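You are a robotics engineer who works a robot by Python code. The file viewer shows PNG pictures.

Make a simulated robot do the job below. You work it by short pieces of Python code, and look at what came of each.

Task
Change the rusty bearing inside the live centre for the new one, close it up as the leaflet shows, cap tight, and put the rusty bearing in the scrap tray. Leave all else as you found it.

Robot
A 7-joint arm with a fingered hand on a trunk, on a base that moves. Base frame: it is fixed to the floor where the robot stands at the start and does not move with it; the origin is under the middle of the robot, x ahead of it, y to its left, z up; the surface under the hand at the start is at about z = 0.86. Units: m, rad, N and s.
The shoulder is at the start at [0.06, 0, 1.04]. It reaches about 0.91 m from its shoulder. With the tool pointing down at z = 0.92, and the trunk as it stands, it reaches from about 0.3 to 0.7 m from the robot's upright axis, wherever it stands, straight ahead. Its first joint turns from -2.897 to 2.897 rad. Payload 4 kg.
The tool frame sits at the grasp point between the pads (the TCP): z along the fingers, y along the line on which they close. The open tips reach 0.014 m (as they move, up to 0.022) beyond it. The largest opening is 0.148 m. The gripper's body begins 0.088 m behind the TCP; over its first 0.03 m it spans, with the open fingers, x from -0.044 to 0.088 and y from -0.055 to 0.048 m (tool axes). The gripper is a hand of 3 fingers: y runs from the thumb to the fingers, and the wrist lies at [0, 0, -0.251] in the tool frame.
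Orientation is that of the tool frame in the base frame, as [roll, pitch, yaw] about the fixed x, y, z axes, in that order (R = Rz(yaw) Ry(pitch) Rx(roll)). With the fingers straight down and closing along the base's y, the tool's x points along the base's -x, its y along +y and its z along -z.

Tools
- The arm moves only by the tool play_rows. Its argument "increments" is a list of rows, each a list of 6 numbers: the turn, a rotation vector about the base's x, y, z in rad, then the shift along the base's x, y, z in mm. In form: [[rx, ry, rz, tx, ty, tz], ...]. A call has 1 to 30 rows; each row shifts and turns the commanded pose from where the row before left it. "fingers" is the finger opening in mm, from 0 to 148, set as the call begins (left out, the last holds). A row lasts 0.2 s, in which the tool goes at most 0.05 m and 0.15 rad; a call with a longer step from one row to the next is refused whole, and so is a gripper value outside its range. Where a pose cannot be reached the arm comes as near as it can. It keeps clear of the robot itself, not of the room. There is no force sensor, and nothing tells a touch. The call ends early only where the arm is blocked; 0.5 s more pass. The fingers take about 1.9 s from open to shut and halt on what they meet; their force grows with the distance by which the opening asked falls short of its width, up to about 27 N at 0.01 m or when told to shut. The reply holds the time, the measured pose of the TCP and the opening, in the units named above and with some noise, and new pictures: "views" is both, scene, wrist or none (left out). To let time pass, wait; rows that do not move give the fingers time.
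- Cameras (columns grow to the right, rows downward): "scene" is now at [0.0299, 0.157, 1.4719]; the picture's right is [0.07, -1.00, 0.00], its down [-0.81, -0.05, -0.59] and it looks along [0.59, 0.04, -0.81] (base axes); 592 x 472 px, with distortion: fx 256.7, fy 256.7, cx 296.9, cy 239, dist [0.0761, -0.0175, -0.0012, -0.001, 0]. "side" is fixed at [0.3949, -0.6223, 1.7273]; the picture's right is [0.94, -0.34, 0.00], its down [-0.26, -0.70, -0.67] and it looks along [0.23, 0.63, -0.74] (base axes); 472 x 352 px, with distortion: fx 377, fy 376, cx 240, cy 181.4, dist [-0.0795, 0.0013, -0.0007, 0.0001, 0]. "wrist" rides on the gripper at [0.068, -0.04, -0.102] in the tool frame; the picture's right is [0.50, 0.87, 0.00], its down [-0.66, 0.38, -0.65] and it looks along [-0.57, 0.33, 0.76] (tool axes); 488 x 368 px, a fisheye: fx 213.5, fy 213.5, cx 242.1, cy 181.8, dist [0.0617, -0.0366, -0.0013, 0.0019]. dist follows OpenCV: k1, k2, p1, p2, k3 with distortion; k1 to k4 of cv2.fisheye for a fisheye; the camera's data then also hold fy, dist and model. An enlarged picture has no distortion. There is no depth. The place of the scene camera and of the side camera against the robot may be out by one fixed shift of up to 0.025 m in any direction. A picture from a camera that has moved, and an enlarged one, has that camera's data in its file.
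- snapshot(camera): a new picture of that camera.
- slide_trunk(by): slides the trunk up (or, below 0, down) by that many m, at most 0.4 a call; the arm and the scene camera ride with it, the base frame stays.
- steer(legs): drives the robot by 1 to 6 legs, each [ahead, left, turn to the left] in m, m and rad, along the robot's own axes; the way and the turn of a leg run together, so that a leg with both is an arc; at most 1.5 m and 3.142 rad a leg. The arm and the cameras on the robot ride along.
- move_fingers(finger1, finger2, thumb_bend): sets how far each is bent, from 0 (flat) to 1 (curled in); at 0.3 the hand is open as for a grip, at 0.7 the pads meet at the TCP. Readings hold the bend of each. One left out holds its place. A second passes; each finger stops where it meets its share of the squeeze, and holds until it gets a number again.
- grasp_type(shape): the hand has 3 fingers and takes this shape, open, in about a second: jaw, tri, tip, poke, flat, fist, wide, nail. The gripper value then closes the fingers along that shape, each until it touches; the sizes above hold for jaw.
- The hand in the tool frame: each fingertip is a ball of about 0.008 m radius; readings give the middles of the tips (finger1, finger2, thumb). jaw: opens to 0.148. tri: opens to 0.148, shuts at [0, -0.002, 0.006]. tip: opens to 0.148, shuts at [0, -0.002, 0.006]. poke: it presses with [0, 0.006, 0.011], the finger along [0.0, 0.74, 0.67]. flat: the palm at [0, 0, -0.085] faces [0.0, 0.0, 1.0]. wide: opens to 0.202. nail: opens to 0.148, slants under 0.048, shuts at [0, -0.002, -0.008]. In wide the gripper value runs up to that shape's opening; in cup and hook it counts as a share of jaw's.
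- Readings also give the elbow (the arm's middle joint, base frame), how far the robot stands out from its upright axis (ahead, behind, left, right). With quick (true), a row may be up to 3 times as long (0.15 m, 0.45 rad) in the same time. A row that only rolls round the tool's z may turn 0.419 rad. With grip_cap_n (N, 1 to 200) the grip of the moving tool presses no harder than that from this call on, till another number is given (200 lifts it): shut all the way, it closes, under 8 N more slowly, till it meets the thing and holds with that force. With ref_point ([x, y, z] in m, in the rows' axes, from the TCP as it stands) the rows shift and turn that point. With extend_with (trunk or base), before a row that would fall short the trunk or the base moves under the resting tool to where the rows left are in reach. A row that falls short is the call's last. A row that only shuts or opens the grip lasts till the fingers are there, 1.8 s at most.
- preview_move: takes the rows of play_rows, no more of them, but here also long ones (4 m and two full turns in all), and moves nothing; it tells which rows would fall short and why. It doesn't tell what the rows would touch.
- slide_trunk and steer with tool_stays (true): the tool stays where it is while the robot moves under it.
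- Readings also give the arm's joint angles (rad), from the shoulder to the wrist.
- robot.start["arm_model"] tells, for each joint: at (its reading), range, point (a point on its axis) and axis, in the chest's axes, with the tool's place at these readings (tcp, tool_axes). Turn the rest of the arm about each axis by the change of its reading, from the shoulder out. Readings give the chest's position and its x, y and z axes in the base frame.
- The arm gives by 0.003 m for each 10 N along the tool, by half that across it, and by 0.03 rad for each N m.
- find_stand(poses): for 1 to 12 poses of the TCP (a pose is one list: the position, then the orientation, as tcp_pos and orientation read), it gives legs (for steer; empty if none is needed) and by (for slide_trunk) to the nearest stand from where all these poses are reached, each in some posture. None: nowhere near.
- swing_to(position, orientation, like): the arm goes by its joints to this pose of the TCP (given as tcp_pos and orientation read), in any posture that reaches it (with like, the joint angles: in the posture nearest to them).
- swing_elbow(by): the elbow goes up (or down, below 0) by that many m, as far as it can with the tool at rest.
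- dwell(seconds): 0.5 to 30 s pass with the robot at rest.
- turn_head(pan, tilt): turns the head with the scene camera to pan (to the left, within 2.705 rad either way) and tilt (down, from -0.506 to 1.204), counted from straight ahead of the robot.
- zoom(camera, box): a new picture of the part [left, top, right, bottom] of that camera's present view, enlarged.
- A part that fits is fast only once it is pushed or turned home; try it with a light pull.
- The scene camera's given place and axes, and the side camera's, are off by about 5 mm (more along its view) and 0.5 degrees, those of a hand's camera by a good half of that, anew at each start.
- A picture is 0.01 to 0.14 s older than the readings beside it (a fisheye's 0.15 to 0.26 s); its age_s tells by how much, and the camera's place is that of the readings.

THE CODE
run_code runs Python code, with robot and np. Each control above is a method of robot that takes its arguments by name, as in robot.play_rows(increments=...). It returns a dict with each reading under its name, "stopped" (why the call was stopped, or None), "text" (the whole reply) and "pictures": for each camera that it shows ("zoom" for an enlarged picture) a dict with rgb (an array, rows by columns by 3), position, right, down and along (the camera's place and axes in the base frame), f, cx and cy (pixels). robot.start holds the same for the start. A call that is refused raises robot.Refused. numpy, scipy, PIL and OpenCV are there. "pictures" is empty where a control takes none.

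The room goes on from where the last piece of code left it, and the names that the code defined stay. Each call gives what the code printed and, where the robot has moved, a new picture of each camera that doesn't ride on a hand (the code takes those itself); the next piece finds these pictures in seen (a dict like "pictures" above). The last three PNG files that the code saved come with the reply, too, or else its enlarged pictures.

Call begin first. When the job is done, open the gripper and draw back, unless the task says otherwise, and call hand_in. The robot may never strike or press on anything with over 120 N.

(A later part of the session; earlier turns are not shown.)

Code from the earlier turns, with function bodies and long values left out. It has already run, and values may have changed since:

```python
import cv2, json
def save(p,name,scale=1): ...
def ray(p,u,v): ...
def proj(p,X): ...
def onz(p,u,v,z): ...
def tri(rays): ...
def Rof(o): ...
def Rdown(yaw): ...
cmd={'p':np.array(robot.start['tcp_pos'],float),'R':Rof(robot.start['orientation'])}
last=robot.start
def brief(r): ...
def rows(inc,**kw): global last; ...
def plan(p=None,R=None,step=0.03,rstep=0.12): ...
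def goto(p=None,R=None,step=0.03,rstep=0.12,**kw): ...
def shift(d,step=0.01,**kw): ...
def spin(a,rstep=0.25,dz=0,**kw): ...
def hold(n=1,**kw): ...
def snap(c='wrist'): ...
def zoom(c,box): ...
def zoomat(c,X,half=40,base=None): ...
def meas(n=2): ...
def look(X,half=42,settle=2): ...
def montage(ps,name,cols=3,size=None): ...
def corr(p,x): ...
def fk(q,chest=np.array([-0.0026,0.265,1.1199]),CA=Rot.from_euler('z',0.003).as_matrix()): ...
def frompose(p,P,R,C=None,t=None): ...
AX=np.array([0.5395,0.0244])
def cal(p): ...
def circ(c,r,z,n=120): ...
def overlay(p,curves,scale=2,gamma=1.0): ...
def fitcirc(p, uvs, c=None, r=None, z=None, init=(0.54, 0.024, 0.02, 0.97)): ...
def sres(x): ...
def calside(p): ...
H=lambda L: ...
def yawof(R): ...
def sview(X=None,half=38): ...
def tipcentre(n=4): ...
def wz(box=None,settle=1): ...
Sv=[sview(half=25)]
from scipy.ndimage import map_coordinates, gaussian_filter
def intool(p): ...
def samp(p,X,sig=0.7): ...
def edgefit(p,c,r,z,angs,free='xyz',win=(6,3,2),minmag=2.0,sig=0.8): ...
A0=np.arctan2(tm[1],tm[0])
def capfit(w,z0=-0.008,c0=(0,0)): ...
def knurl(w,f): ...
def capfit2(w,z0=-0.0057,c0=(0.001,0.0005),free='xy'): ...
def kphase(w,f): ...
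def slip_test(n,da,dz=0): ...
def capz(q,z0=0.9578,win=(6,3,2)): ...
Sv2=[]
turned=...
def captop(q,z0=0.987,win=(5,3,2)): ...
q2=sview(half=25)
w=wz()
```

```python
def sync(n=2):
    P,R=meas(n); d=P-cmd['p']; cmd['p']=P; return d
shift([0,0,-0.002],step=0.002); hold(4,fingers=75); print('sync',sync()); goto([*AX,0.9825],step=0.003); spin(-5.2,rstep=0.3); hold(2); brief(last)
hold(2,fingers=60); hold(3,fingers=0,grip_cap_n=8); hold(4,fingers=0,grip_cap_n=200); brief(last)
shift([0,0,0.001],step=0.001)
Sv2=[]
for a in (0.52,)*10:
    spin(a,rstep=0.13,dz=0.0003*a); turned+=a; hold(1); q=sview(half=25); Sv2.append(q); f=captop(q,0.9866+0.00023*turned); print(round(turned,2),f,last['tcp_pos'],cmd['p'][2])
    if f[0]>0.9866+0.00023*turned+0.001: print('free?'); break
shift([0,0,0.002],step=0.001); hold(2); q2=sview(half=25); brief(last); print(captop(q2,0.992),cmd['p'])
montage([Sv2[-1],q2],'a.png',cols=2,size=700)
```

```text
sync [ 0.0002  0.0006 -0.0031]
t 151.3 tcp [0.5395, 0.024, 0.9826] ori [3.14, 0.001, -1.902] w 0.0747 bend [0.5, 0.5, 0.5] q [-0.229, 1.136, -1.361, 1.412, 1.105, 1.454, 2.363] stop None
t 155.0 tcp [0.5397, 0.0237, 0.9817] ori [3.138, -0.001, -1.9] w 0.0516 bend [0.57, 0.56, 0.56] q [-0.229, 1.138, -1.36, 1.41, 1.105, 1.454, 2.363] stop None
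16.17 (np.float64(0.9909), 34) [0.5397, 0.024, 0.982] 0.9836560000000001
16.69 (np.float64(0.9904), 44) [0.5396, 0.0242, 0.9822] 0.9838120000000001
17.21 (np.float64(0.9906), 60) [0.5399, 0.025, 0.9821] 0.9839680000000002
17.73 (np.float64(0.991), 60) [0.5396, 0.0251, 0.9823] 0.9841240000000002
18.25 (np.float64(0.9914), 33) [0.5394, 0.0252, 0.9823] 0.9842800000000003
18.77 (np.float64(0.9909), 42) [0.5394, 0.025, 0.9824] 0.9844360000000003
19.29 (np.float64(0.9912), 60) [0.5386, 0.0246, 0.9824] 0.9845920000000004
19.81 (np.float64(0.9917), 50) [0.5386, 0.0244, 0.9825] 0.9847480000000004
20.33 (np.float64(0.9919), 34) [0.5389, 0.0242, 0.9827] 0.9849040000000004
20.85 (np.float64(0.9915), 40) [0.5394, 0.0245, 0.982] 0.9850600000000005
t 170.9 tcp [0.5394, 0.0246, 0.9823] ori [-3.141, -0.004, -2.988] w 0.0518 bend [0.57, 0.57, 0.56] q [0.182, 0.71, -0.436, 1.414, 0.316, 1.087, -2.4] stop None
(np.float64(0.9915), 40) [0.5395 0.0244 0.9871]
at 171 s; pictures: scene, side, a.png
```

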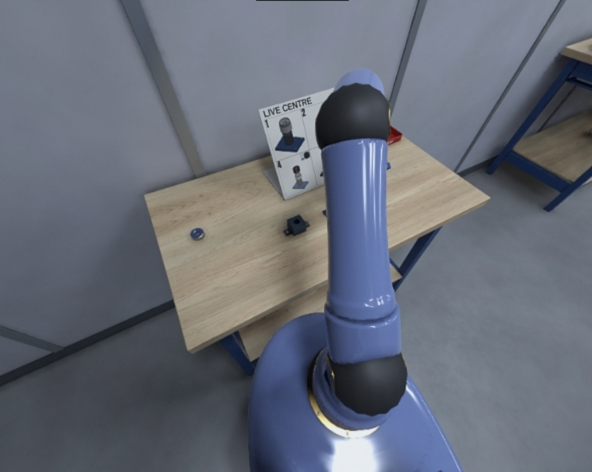

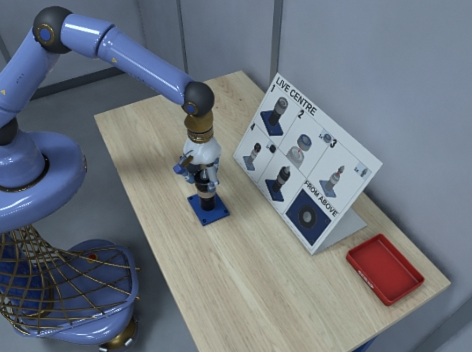

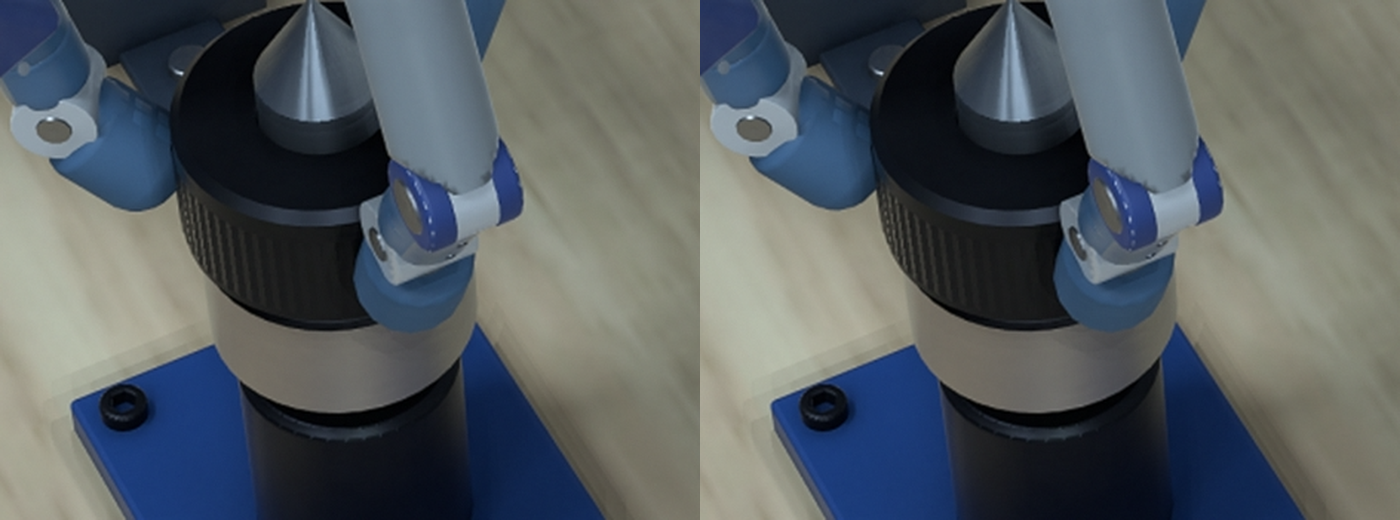

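```python
def stroke(zg):
    global turned,Sv2,q2
    shift([0,0,-0.002],step=0.002); hold(4,fingers=75); print('sync',sync()); goto([*AX,zg],step=0.003); spin(-5.2,rstep=0.3); hold(2); brief(last)
    hold(2,fingers=60); hold(3,fingers=0,grip_cap_n=8); hold(4,fingers=0,grip_cap_n=200); brief(last)
    shift([0,0,0.001],step=0.001)
    Sv2=[]
    for a in (0.52,)*10:
        spin(a,rstep=0.13,dz=0.0003*a); turned+=a; hold(1); q=sview(half=25); Sv2.append(q); f=captop(q,0.9866+0.000235*turned); print(round(turned,2),f,last['tcp_pos'],round(cmd['p'][2],4))
        if f[0]>0.9866+0.000235*turned+0.001: print('free?'); break
    shift([0,0,0.002],step=0.001); hold(2); q2=sview(half=25); brief(last); print(captop(q2,0.9876+0.000235*turned),cmd['p'])
    montage([Sv2[-1],q2],'a.png',cols=2,size=700)
stroke(0.9838)
```

```text
sync [-0.0008  0.     -0.0023]
t 179.3 tcp [0.5407, 0.0242, 0.9837] ori [3.141, 0.004, -1.906] w 0.0748 bend [0.5, 0.5, 0.5] q [-0.232, 1.143, -1.377, 1.408, 1.119, 1.468, 2.363] stop None
t 182.8 tcp [0.5403, 0.0236, 0.982] ori [-3.141, 0.002, -1.906] w 0.0507 bend [0.56, 0.57, 0.57] q [-0.232, 1.145, -1.377, 1.408, 1.121, 1.468, 2.363] stop None
21.37 (np.float64(0.9921), 34) [0.5421, 0.0253, 0.9849] 0.985
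21.89 (np.float64(0.9917), 45) [0.5417, 0.0257, 0.9851] 0.9851
22.41 (np.float64(0.9919), 60) [0.5407, 0.0259, 0.984] 0.9853
22.93 (np.float64(0.992), 60) [0.5384, 0.0266, 0.9845] 0.9854
23.45 (np.float64(0.9926), 33) [0.5381, 0.0262, 0.9846] 0.9856
23.97 (np.float64(0.9922), 42) [0.5385, 0.0233, 0.9849] 0.9857
24.49 (np.float64(0.9924), 60) [0.5386, 0.0228, 0.985] 0.9859
25.01 (np.float64(0.9928), 51) [0.5398, 0.0228, 0.984] 0.986
25.53 (np.float64(0.9947), 34) [0.5406, 0.0229, 0.9848] 0.9862
free?
t 197.8 tcp [0.5399, 0.0237, 0.9875] ori [3.141, 0.001, 2.777] w 0.0502 bend [0.56, 0.57, 0.57] q [0.099, 0.737, -0.576, 1.405, 0.417, 1.122, -1.944] stop None
(np.float64(0.9957), 35) [0.5395 0.0244 0.9882]
at 198 s; pictures: scene, side, a.png
```

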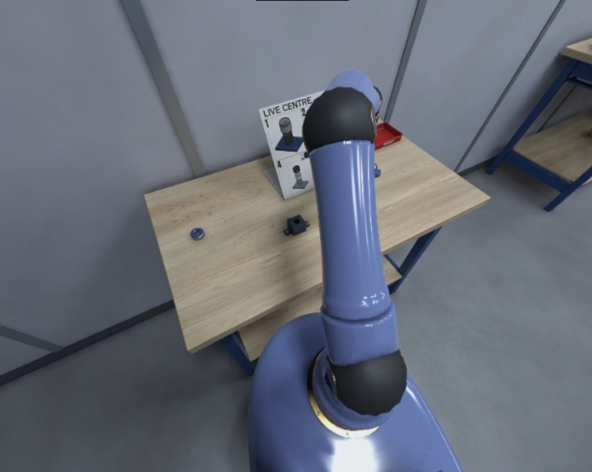

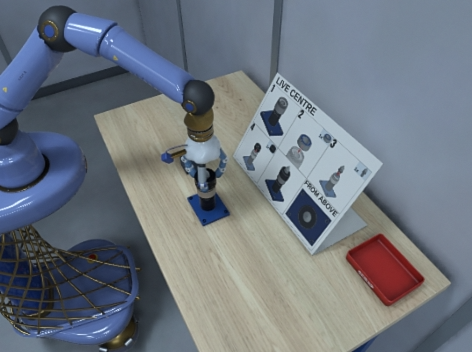

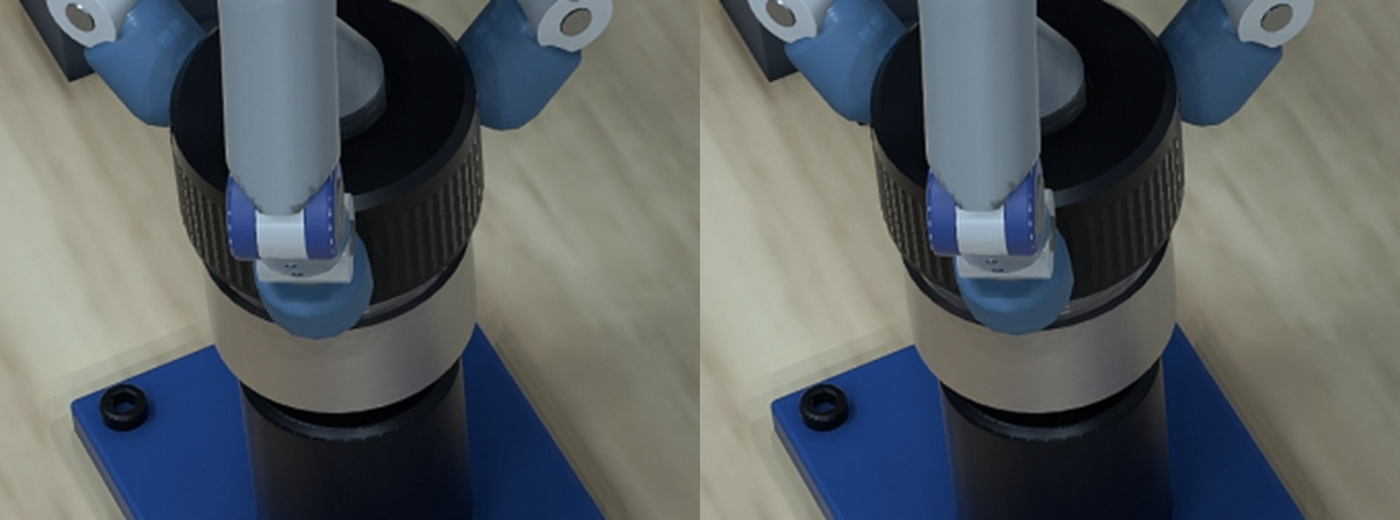

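```python
CAPREF=wz(); 
shift([0,0,0.010],step=0.002); q=sview(half=32); w=wz(); brief(last)
shift([0,0,0.015],step=0.003); q2=sview(half=32); w2=wz(); brief(last)
montage([q,q2,w,w2],'a.png',cols=2,size=650)
```

```text
t 200.6 tcp [0.5415, 0.024, 0.9974] ori [-3.14, -0.001, 2.776] w 0.0506 bend [0.56, 0.57, 0.56] q [0.096, 0.724, -0.578, 1.395, 0.407, 1.141, -1.936] stop None
t 202.3 tcp [0.5402, 0.0237, 1.0113] ori [-3.139, -0.001, 2.776] w 0.0509 bend [0.56, 0.58, 0.56] q [0.098, 0.707, -0.581, 1.374, 0.396, 1.176, -1.927] stop None
at 202 s; pictures: scene, side, a.png
```

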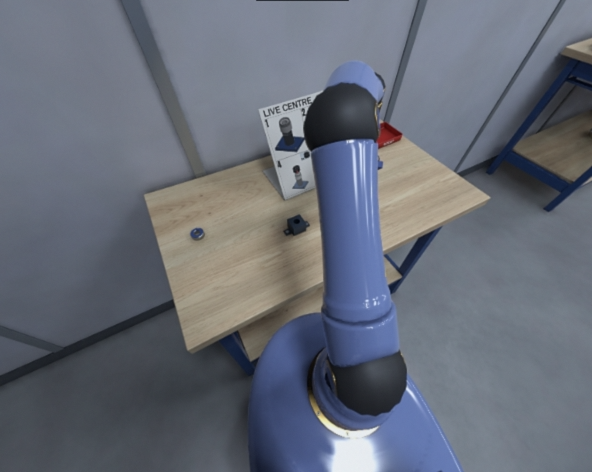

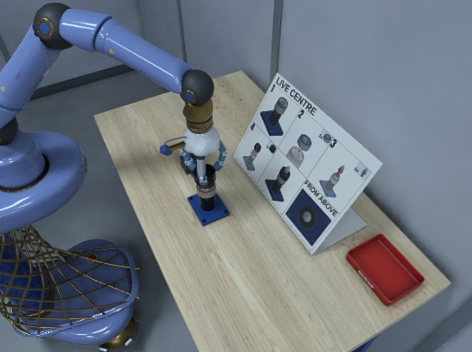

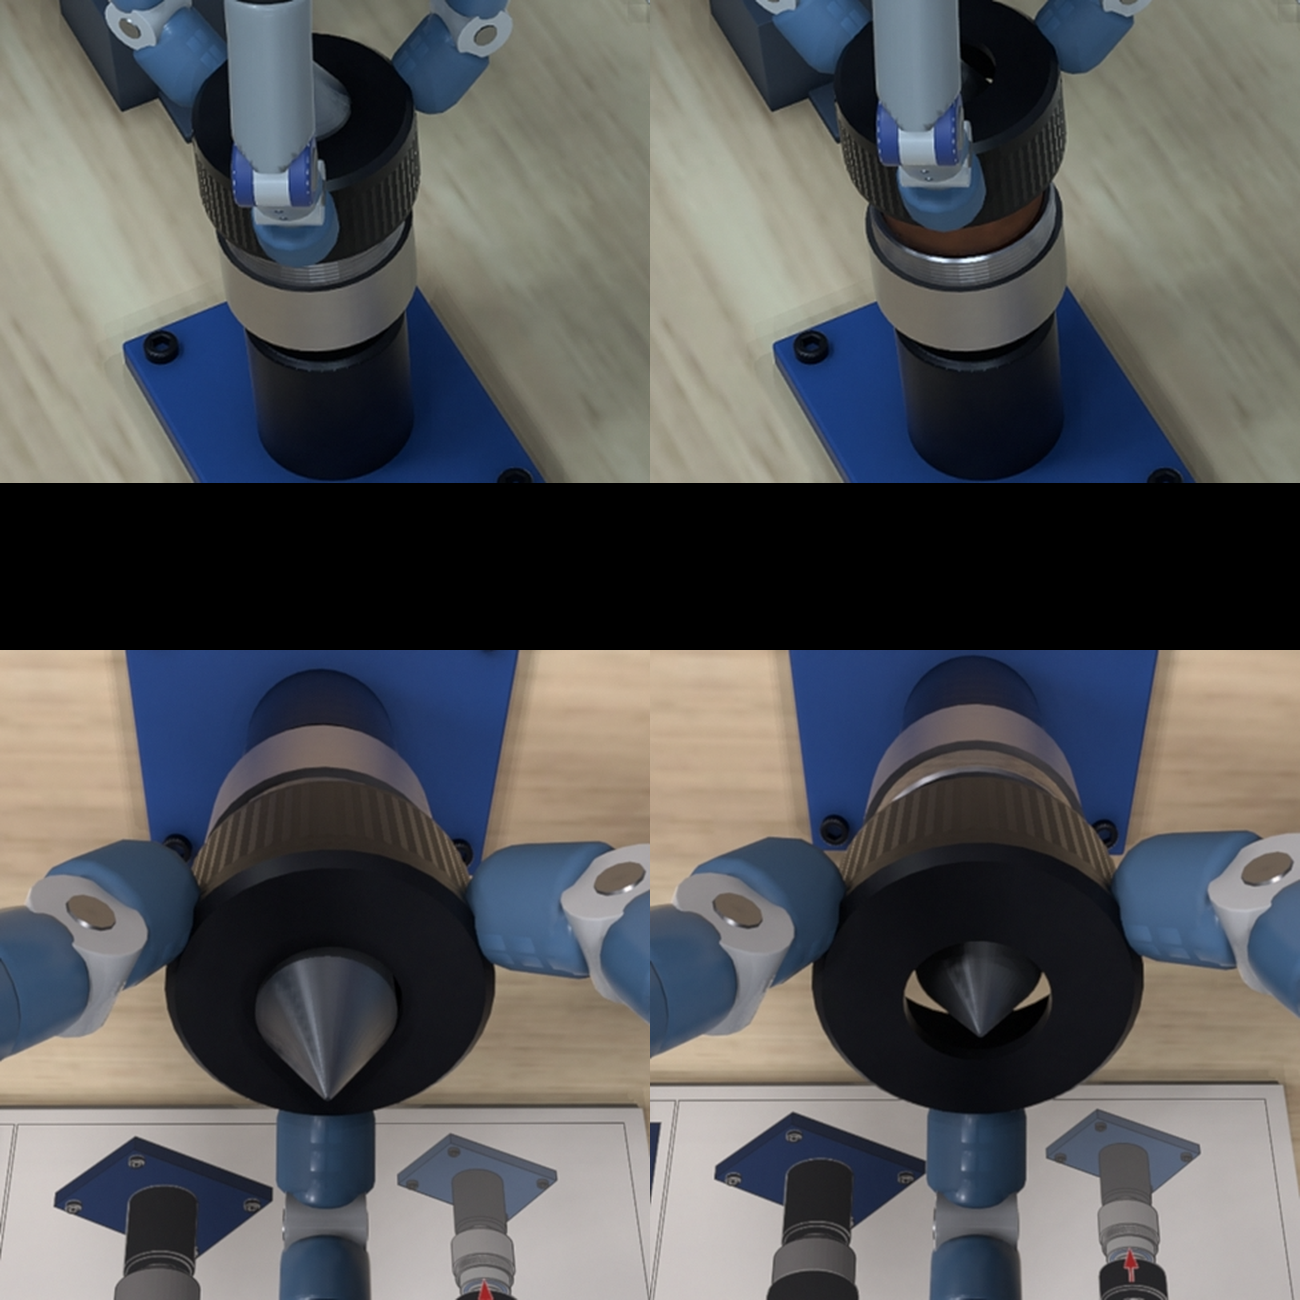

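```python
goto([*AX,1.075],step=0.01); hold(1)
q=sview(half=25); OPEN0=q
CAPSPOT=np.array([0.50,0.34])
goto([*CAPSPOT,1.075],step=0.03); goto([*CAPSPOT,0.895],step=0.025); hold(2); brief(last)
w=wz(); print(capfit2(w,free='xyz'),capfit2(CAPREF,free='xyz'))
q=sview(half=22); OPEN1=q
montage([sview([*CAPSPOT,0.88],28),w],'a.png',cols=2,size=650); save(q,'b.png',2.2)
```

```text
t 209.4 tcp [0.4997, 0.3393, 0.8935] ori [-3.138, 0.001, 2.776] w 0.0515 bend [0.57, 0.58, 0.56] q [-0.517, 0.644, -0.436, 1.881, 0.401, 0.705, -1.36] stop None
(array([ 0.001 ,  0.0002, -0.0049,  0.0281]), 0.8602334182661919, 38) (array([ 0.0015,  0.0005, -0.006 ,  0.0281]), 0.19676148909600447, 65)
at 210 s; pictures: scene, side, a.png, b.png
```

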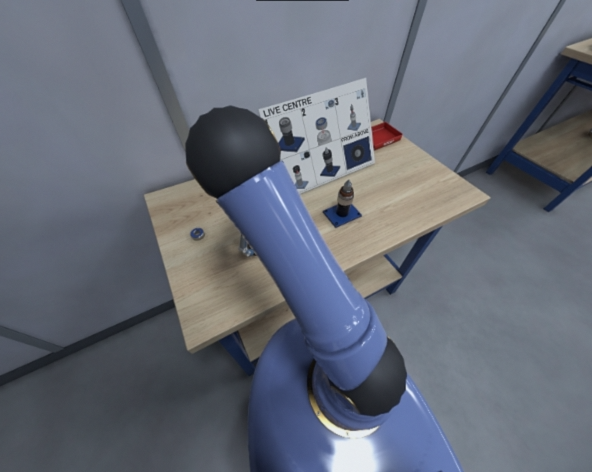

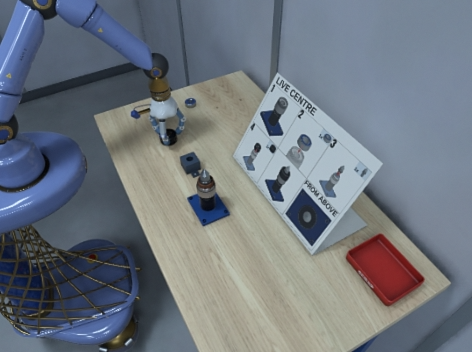

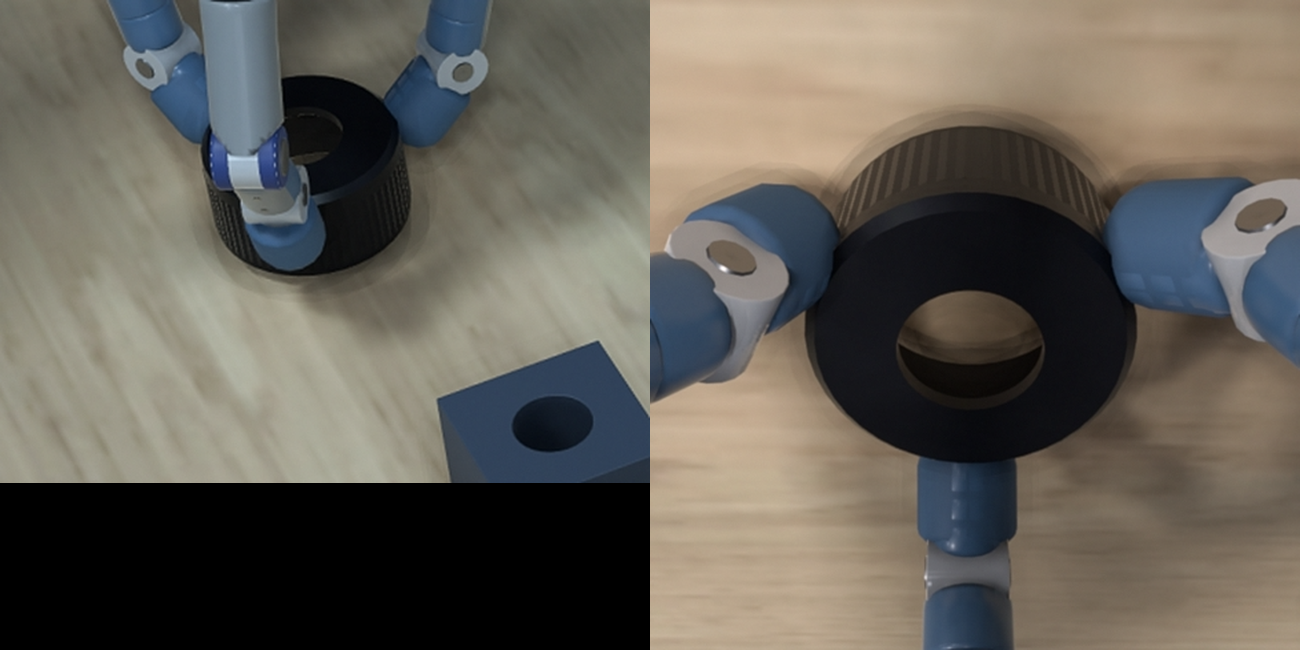

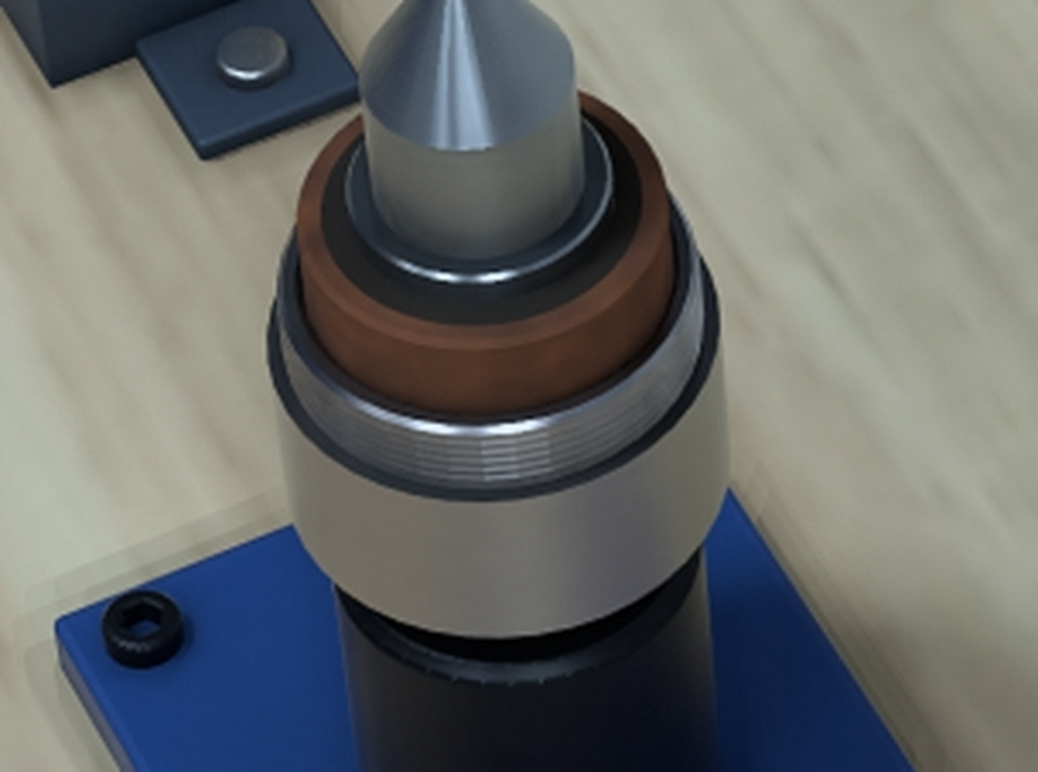

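```python
def track(a,b,X,half=30):
    # image shift of the patch round 3D point X from picture a to b (same box), px
    u,v=np.round(proj(a,X)[0]).astype(int); ga=cv2.cvtColor(a['rgb'],cv2.COLOR_RGB2GRAY).astype(np.float32); gb=cv2.cvtColor(b['rgb'],cv2.COLOR_RGB2GRAY).astype(np.float32)
    T=ga[max(0,v-half):v+half,max(0,u-half):u+half]; m=cv2.matchTemplate(gb,T,cv2.TM_CCOEFF_NORMED); j,i=np.unravel_index(m.argmax(),m.shape)
    def sub(y): return 0.5*(y[0]-y[2])/(y[0]-2*y[1]+y[2]) if len(y)==3 else 0
    return np.array([i+sub(m[j,i-1:i+2])-max(0,u-half),j+sub(m[j-1:j+2,i])-max(0,v-half)]),m.max()
def dzside(a,b,X,half=30):
    d,s=track(a,b,X,half); g=proj(a,np.array(X)+[0,0,0.001])[0]-proj(a,X)[0]
    return round(float(d@g/(g@g)),2),round(float(np.cross(np.r_[g,0],np.r_[d,0])[2]/np.linalg.norm(g)),2),round(float(s),2)
sync()
Xv=[*CAPSPOT,0.88]; q0=sview(Xv,28); z0=cmd['p'][2]
for i in range(8):
    shift([0,0,-0.004 if i==0 else -0.0015]); hold(1); q=sview(Xv,28); d=dzside(q0,q,[*CAPSPOT,0.885],70); print(round((cmd['p'][2]-z0)*1000,1),d,last['tcp_pos'])
    if d[0]-(cmd['p'][2]-z0)*1000>1.3: break
save(q,'a.png',2)
```

```text
-4.0 (-3.82, 0.95, 1.0) [0.5013, 0.3402, 0.8904]
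-5.5 (-4.14, 1.13, 0.99) [0.5014, 0.3404, 0.8899]
at 212 s; pictures: scene, side, a.png
```

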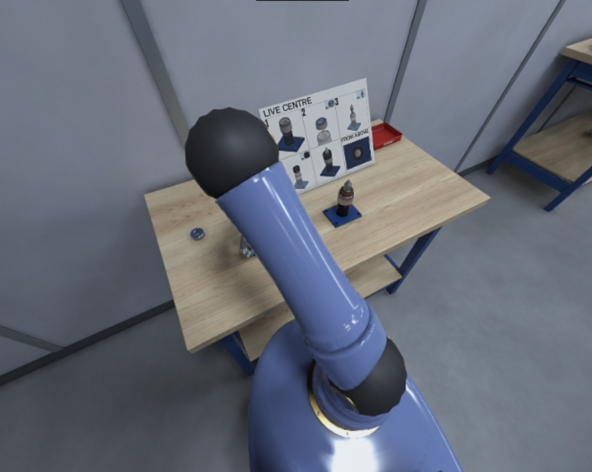

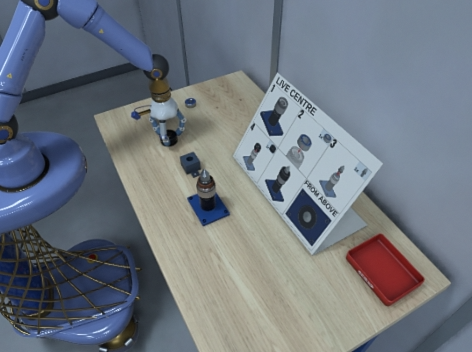

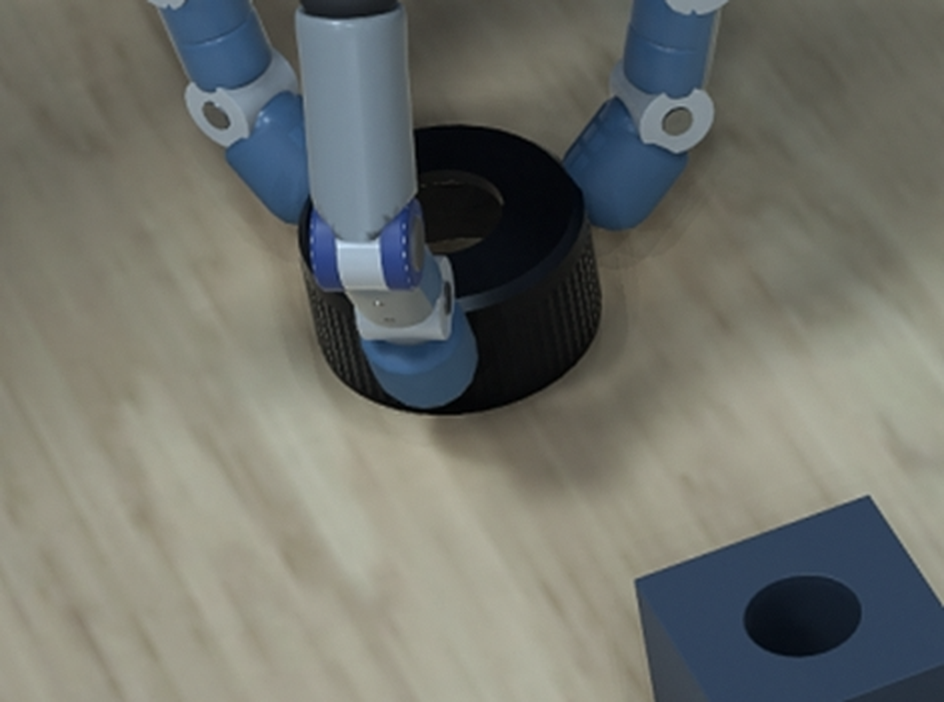

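```python
for i in range(2):
    shift([0,0,-0.0015]); hold(2); q=sview(Xv,28); d=dzside(q0,q,[*CAPSPOT,0.885],70); print(round((cmd['p'][2]-z0)*1000,1),d,last['tcp_pos'],last['joint angles'])
w=wz(); montage([q,w],'a.png',cols=2,size=700)
```

```text
-7.0 (-4.17, 1.13, 0.99) [0.5004, 0.3401, 0.889] [-0.517, 0.656, -0.433, 1.878, 0.401, 0.696, -1.358]
-8.5 (-4.17, 0.93, 0.99) [0.5004, 0.3401, 0.8887] [-0.517, 0.656, -0.431, 1.876, 0.401, 0.695, -1.358]
at 214 s; pictures: scene, side, a.png
```

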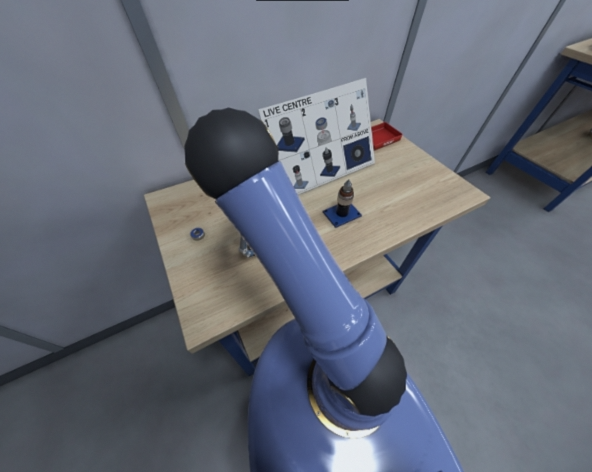

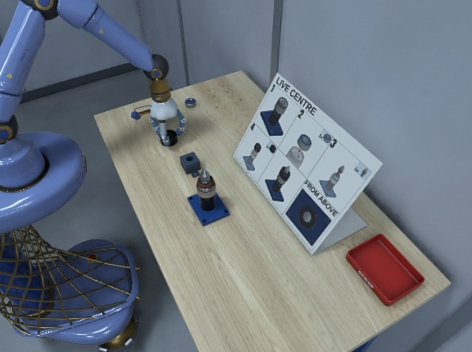

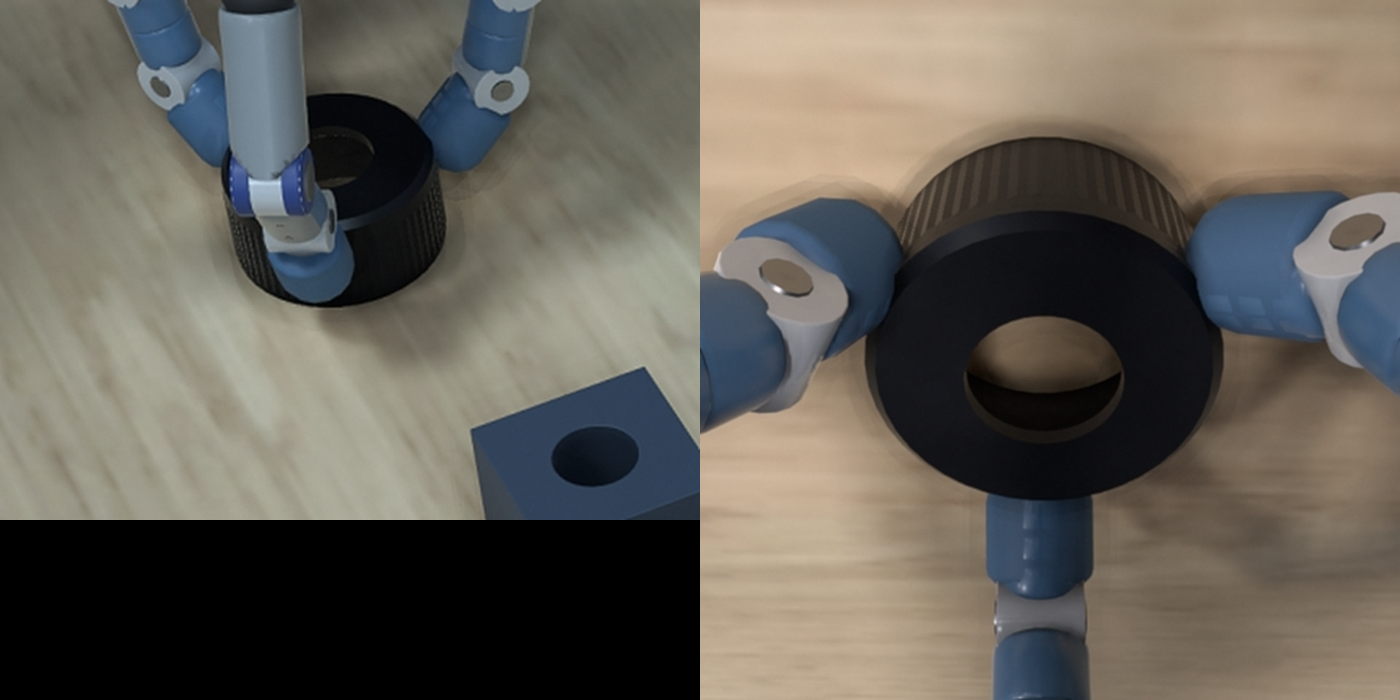

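```python
p=intool(w); f=capfit2(w,free='xyz'); print(f)
a=A0+np.linspace(-0.8,0.8,40)
fb=edgefit(p,f[0][:2],0.0281,0.022,a,free='z',win=(10,4,2)); print('bottom',fb)
fh=edgefit(p,f[0][:2],0.0125,f[0][2]-0.002,np.linspace(0,6.28,60),free='xyr',win=(6,3,2)); print('hole',fh)
save(overlay(p,[circ(f[0],0.0281,f[0][2]),circ(fb[0],0.0281,fb[0][2]),circ(fh[0],fh[0][3],fh[0][2])],2,0.6),'a.png')
shift([0,0,0.002]); hold(4,fingers=80); print(sync()); brief(last); CAPTCP=cmd['p'].copy()
w=wz(); CAPDOWN=w; print(capfit2(w,free='xyz'))
goto([*CAPSPOT,0.96],step=0.02); w=look([*CAPSPOT,0.88],55); save(w,'b.png',1.5); CAPV=[w]
```

```text
(array([ 0.0001,  0.001 , -0.0036,  0.0281]), 0.8894305167967196, 31)
bottom (array([0.0001, 0.001 , 0.026 , 0.0281]), 0.774328027526821, 14)
hole (array([ 0.0008,  0.0005, -0.0056,  0.0118]), 0.837927638195257, 12)
[-0.0008  0.0021 -0.0001]
t 217.3 tcp [0.499, 0.3415, 0.887] ori [-3.14, 0.0, 2.778] w 0.08 bend [0.48, 0.49, 0.48] q [-0.51, 0.658, -0.426, 1.88, 0.407, 0.691, -1.363] stop None
(array([ 0.0005,  0.0012, -0.0044,  0.0281]), 0.8527776896599206, 31)
at 219 s; pictures: scene, side, a.png, b.png
```

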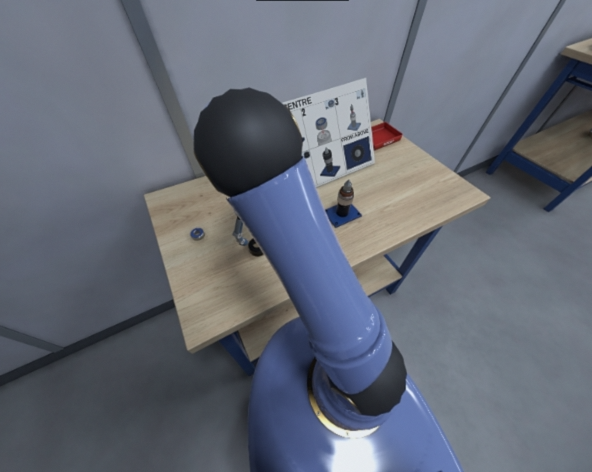

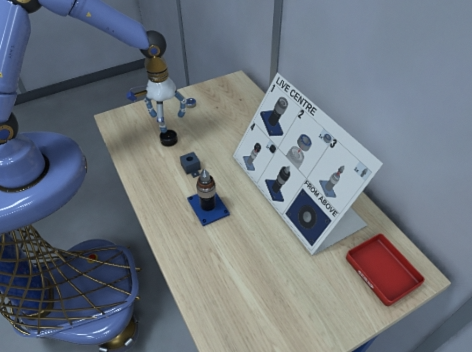

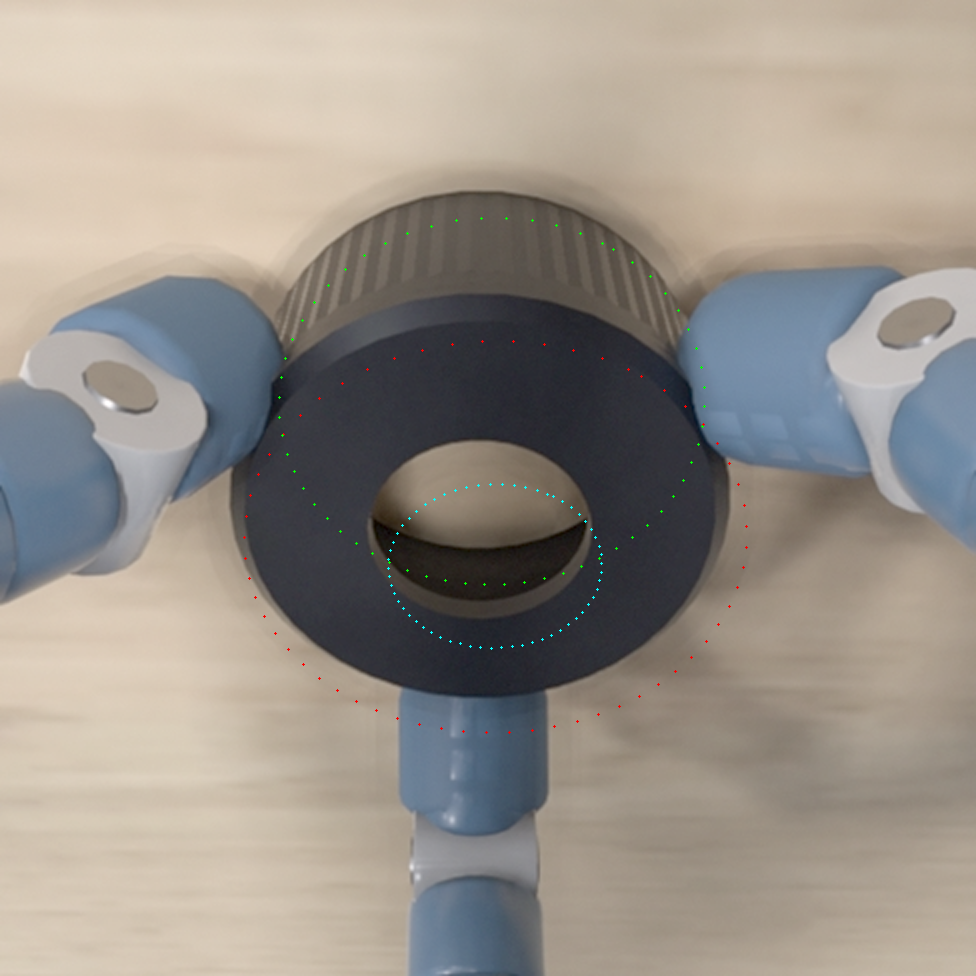

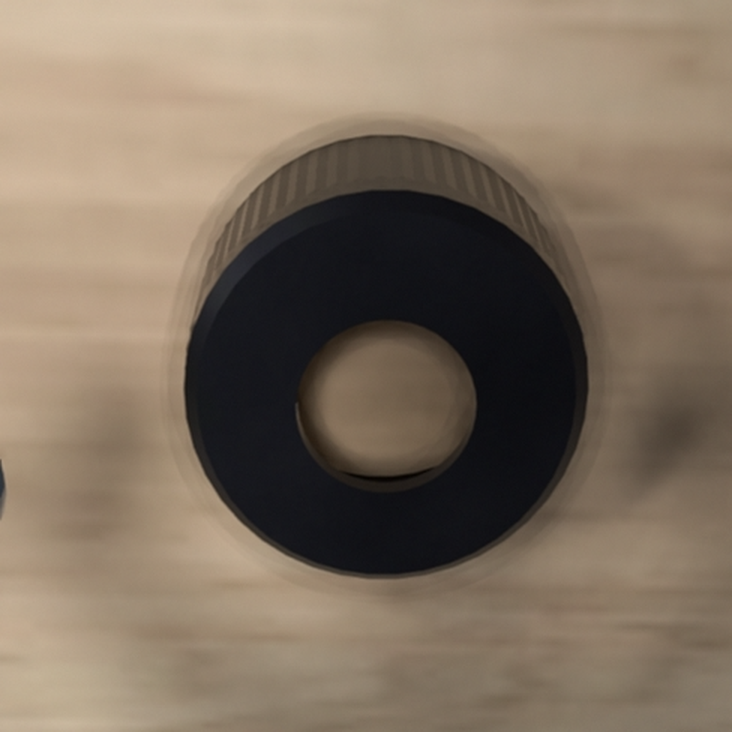

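```python
wprev=intool(CAPDOWN)
print('top',fitcirc(p,H([(482,321),(246,515),(714,500),(490,694)]),r=0.0265,init=(0,0,0.02,0)))
print('cham',fitcirc(p,H([(482,294),(231,490),(730,485)]),r=0.0281,init=(0,0,0.02,0)))
ft=fitcirc(p,H([(482,321),(246,515),(714,500),(490,694)]),r=0.0265,init=(0,0,0.02,0))
print('bot',fitcirc(p,H([(482,191),(350,236),(615,238)]),c=ft[0],r=0.0281,init=(0,0,0.02,0.03)))
print('hole',fitcirc(p,H([(480,440),(368,525),(592,525),(482,618)]),z=ft[2],init=(0,0,0.012,0.03)))
montage([CAPREF,w2,CAPDOWN],'a.png')
```

```text
top (array([ 0.0009, -0.0014]), 0.0265, np.float64(-0.0001522414124342296), array([-0.01,  0.01,  0.01, -0.01]))
cham (array([ 0.0019, -0.0019]), 0.0281, np.float64(7.39756660760119e-05), array([-0.,  0., -0.]))
bot (array([ 0.0009, -0.0014]), 0.0281, np.float64(0.02811298713930732), array([ 0.35, -0.34, -0.14]))
hole (array([ 0.0007, -0.0013]), np.float64(0.01282907142109931), np.float64(-0.0001522414124342296), array([ 0.03, -0.03, -0.03,  0.02]))
at 219 s; pictures: a.png
```

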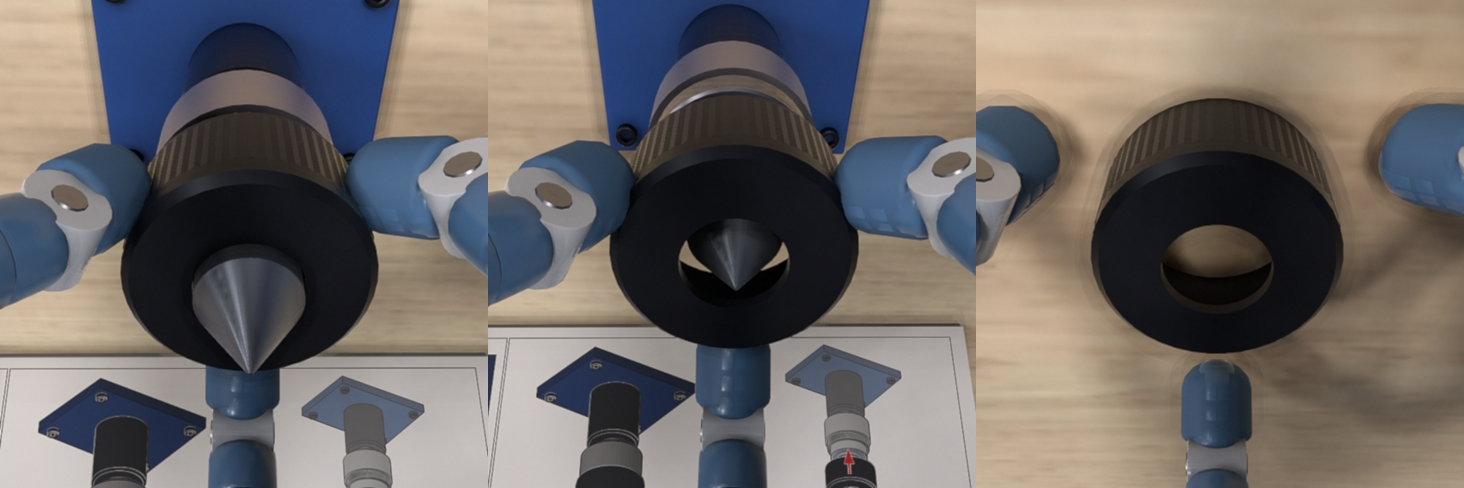

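```python
TZ=0.861
goto([0.534,0.195,1.0],Rdown(2.3)); goto([0.534,0.195,0.96]); HV=[look([0.534,0.195,0.895],45)]; brief(last)
spin(-1.6); HV.append(look([0.534,0.195,0.895],45)); brief(last)
goto([0.534,0.195,1.07]); goto([*AX,1.07]); goto([*AX,1.03]); SV=[look([*AX,0.99],55)]; brief(last)
spin(1.6); SV.append(look([*AX,0.99],55)); brief(last)
montage(HV,'a.png',cols=2,size=732); montage(SV,'b.png',cols=2,size=732)
q=OPEN1; T=lambda L:[(u/2.2,v/2.2) for u,v in L]
print('bearing top outer',fitcirc(q,T([(487,348),(297,215),(672,200)]),c=AX))
print('bearing seal outer',fitcirc(q,T([(485,324),(321,205),(643,195)]),c=AX))
print('flange',fitcirc(q,T([(482,283),(345,185),(613,178)]),c=AX))
print('head base',fitcirc(q,T([(480,259)]),c=AX,r=0.012))
print('cone base',fitcirc(q,T([(472,150)]),c=AX,r=0.012))
print('thread top',fitcirc(q,T([(495,432),(276,290),(705,270)]),c=AX))
print('shoulder',fitcirc(q,T([(497,501),(268,335),(720,315)]),c=AX))
```

```text
t 222.2 tcp [0.5346, 0.1925, 0.9598] ori [3.14, 0.003, 2.305] w 0.08 bend [0.48, 0.49, 0.48] q [-0.305, 0.63, -0.616, 1.709, 0.435, 0.939, -1.216] stop None
t 224.4 tcp [0.536, 0.1914, 0.9592] ori [-3.141, 0.004, 0.703] w 0.08 bend [0.48, 0.49, 0.48] q [-0.517, 0.778, -0.962, 1.698, 0.717, 1.059, 0.183] stop None
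t 228.5 tcp [0.5392, 0.0208, 1.0299] ori [3.141, 0.002, 0.703] w 0.08 bend [0.48, 0.49, 0.48] q [-0.093, 0.826, -0.972, 1.34, 0.675, 1.321, -0.023] stop None
t 230.7 tcp [0.5426, 0.0228, 1.03] ori [3.14, 0.003, 2.304] w 0.08 bend [0.48, 0.49, 0.48] q [0.073, 0.705, -0.639, 1.337, 0.422, 1.232, -1.47] stop None
bearing top outer (array([0.5395, 0.0244]), np.float64(0.020986560821908973), np.float64(0.9765341126469373), array([-0.02, -0.12,  0.14]))
bearing seal outer (array([0.5395, 0.0244]), np.float64(0.018046796665783287), np.float64(0.9772858248901243), array([ 0.02,  0.11, -0.13]))
flange (array([0.5395, 0.0244]), np.float64(0.014987551529725578), np.float64(0.9807142446164228), array([ 0.04,  0.2 , -0.24]))
head base (array([0.5395, 0.0244]), 0.012, np.float64(0.981335556124698), array([0.]))
cone base (array([0.5395, 0.0244]), 0.012, np.float64(0.9733786946385116), array([0.]))
thread top (array([0.5395, 0.0244]), np.float64(0.02422017256713915), np.float64(0.9660559772219546), array([-0.02, -0.09,  0.11]))
shoulder (array([0.5395, 0.0244]), np.float64(0.025728684584657876), np.float64(0.9560741087490869), array([ 0.03,  0.16, -0.19]))
at 231 s; pictures: scene, side, a.png, b.png
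```

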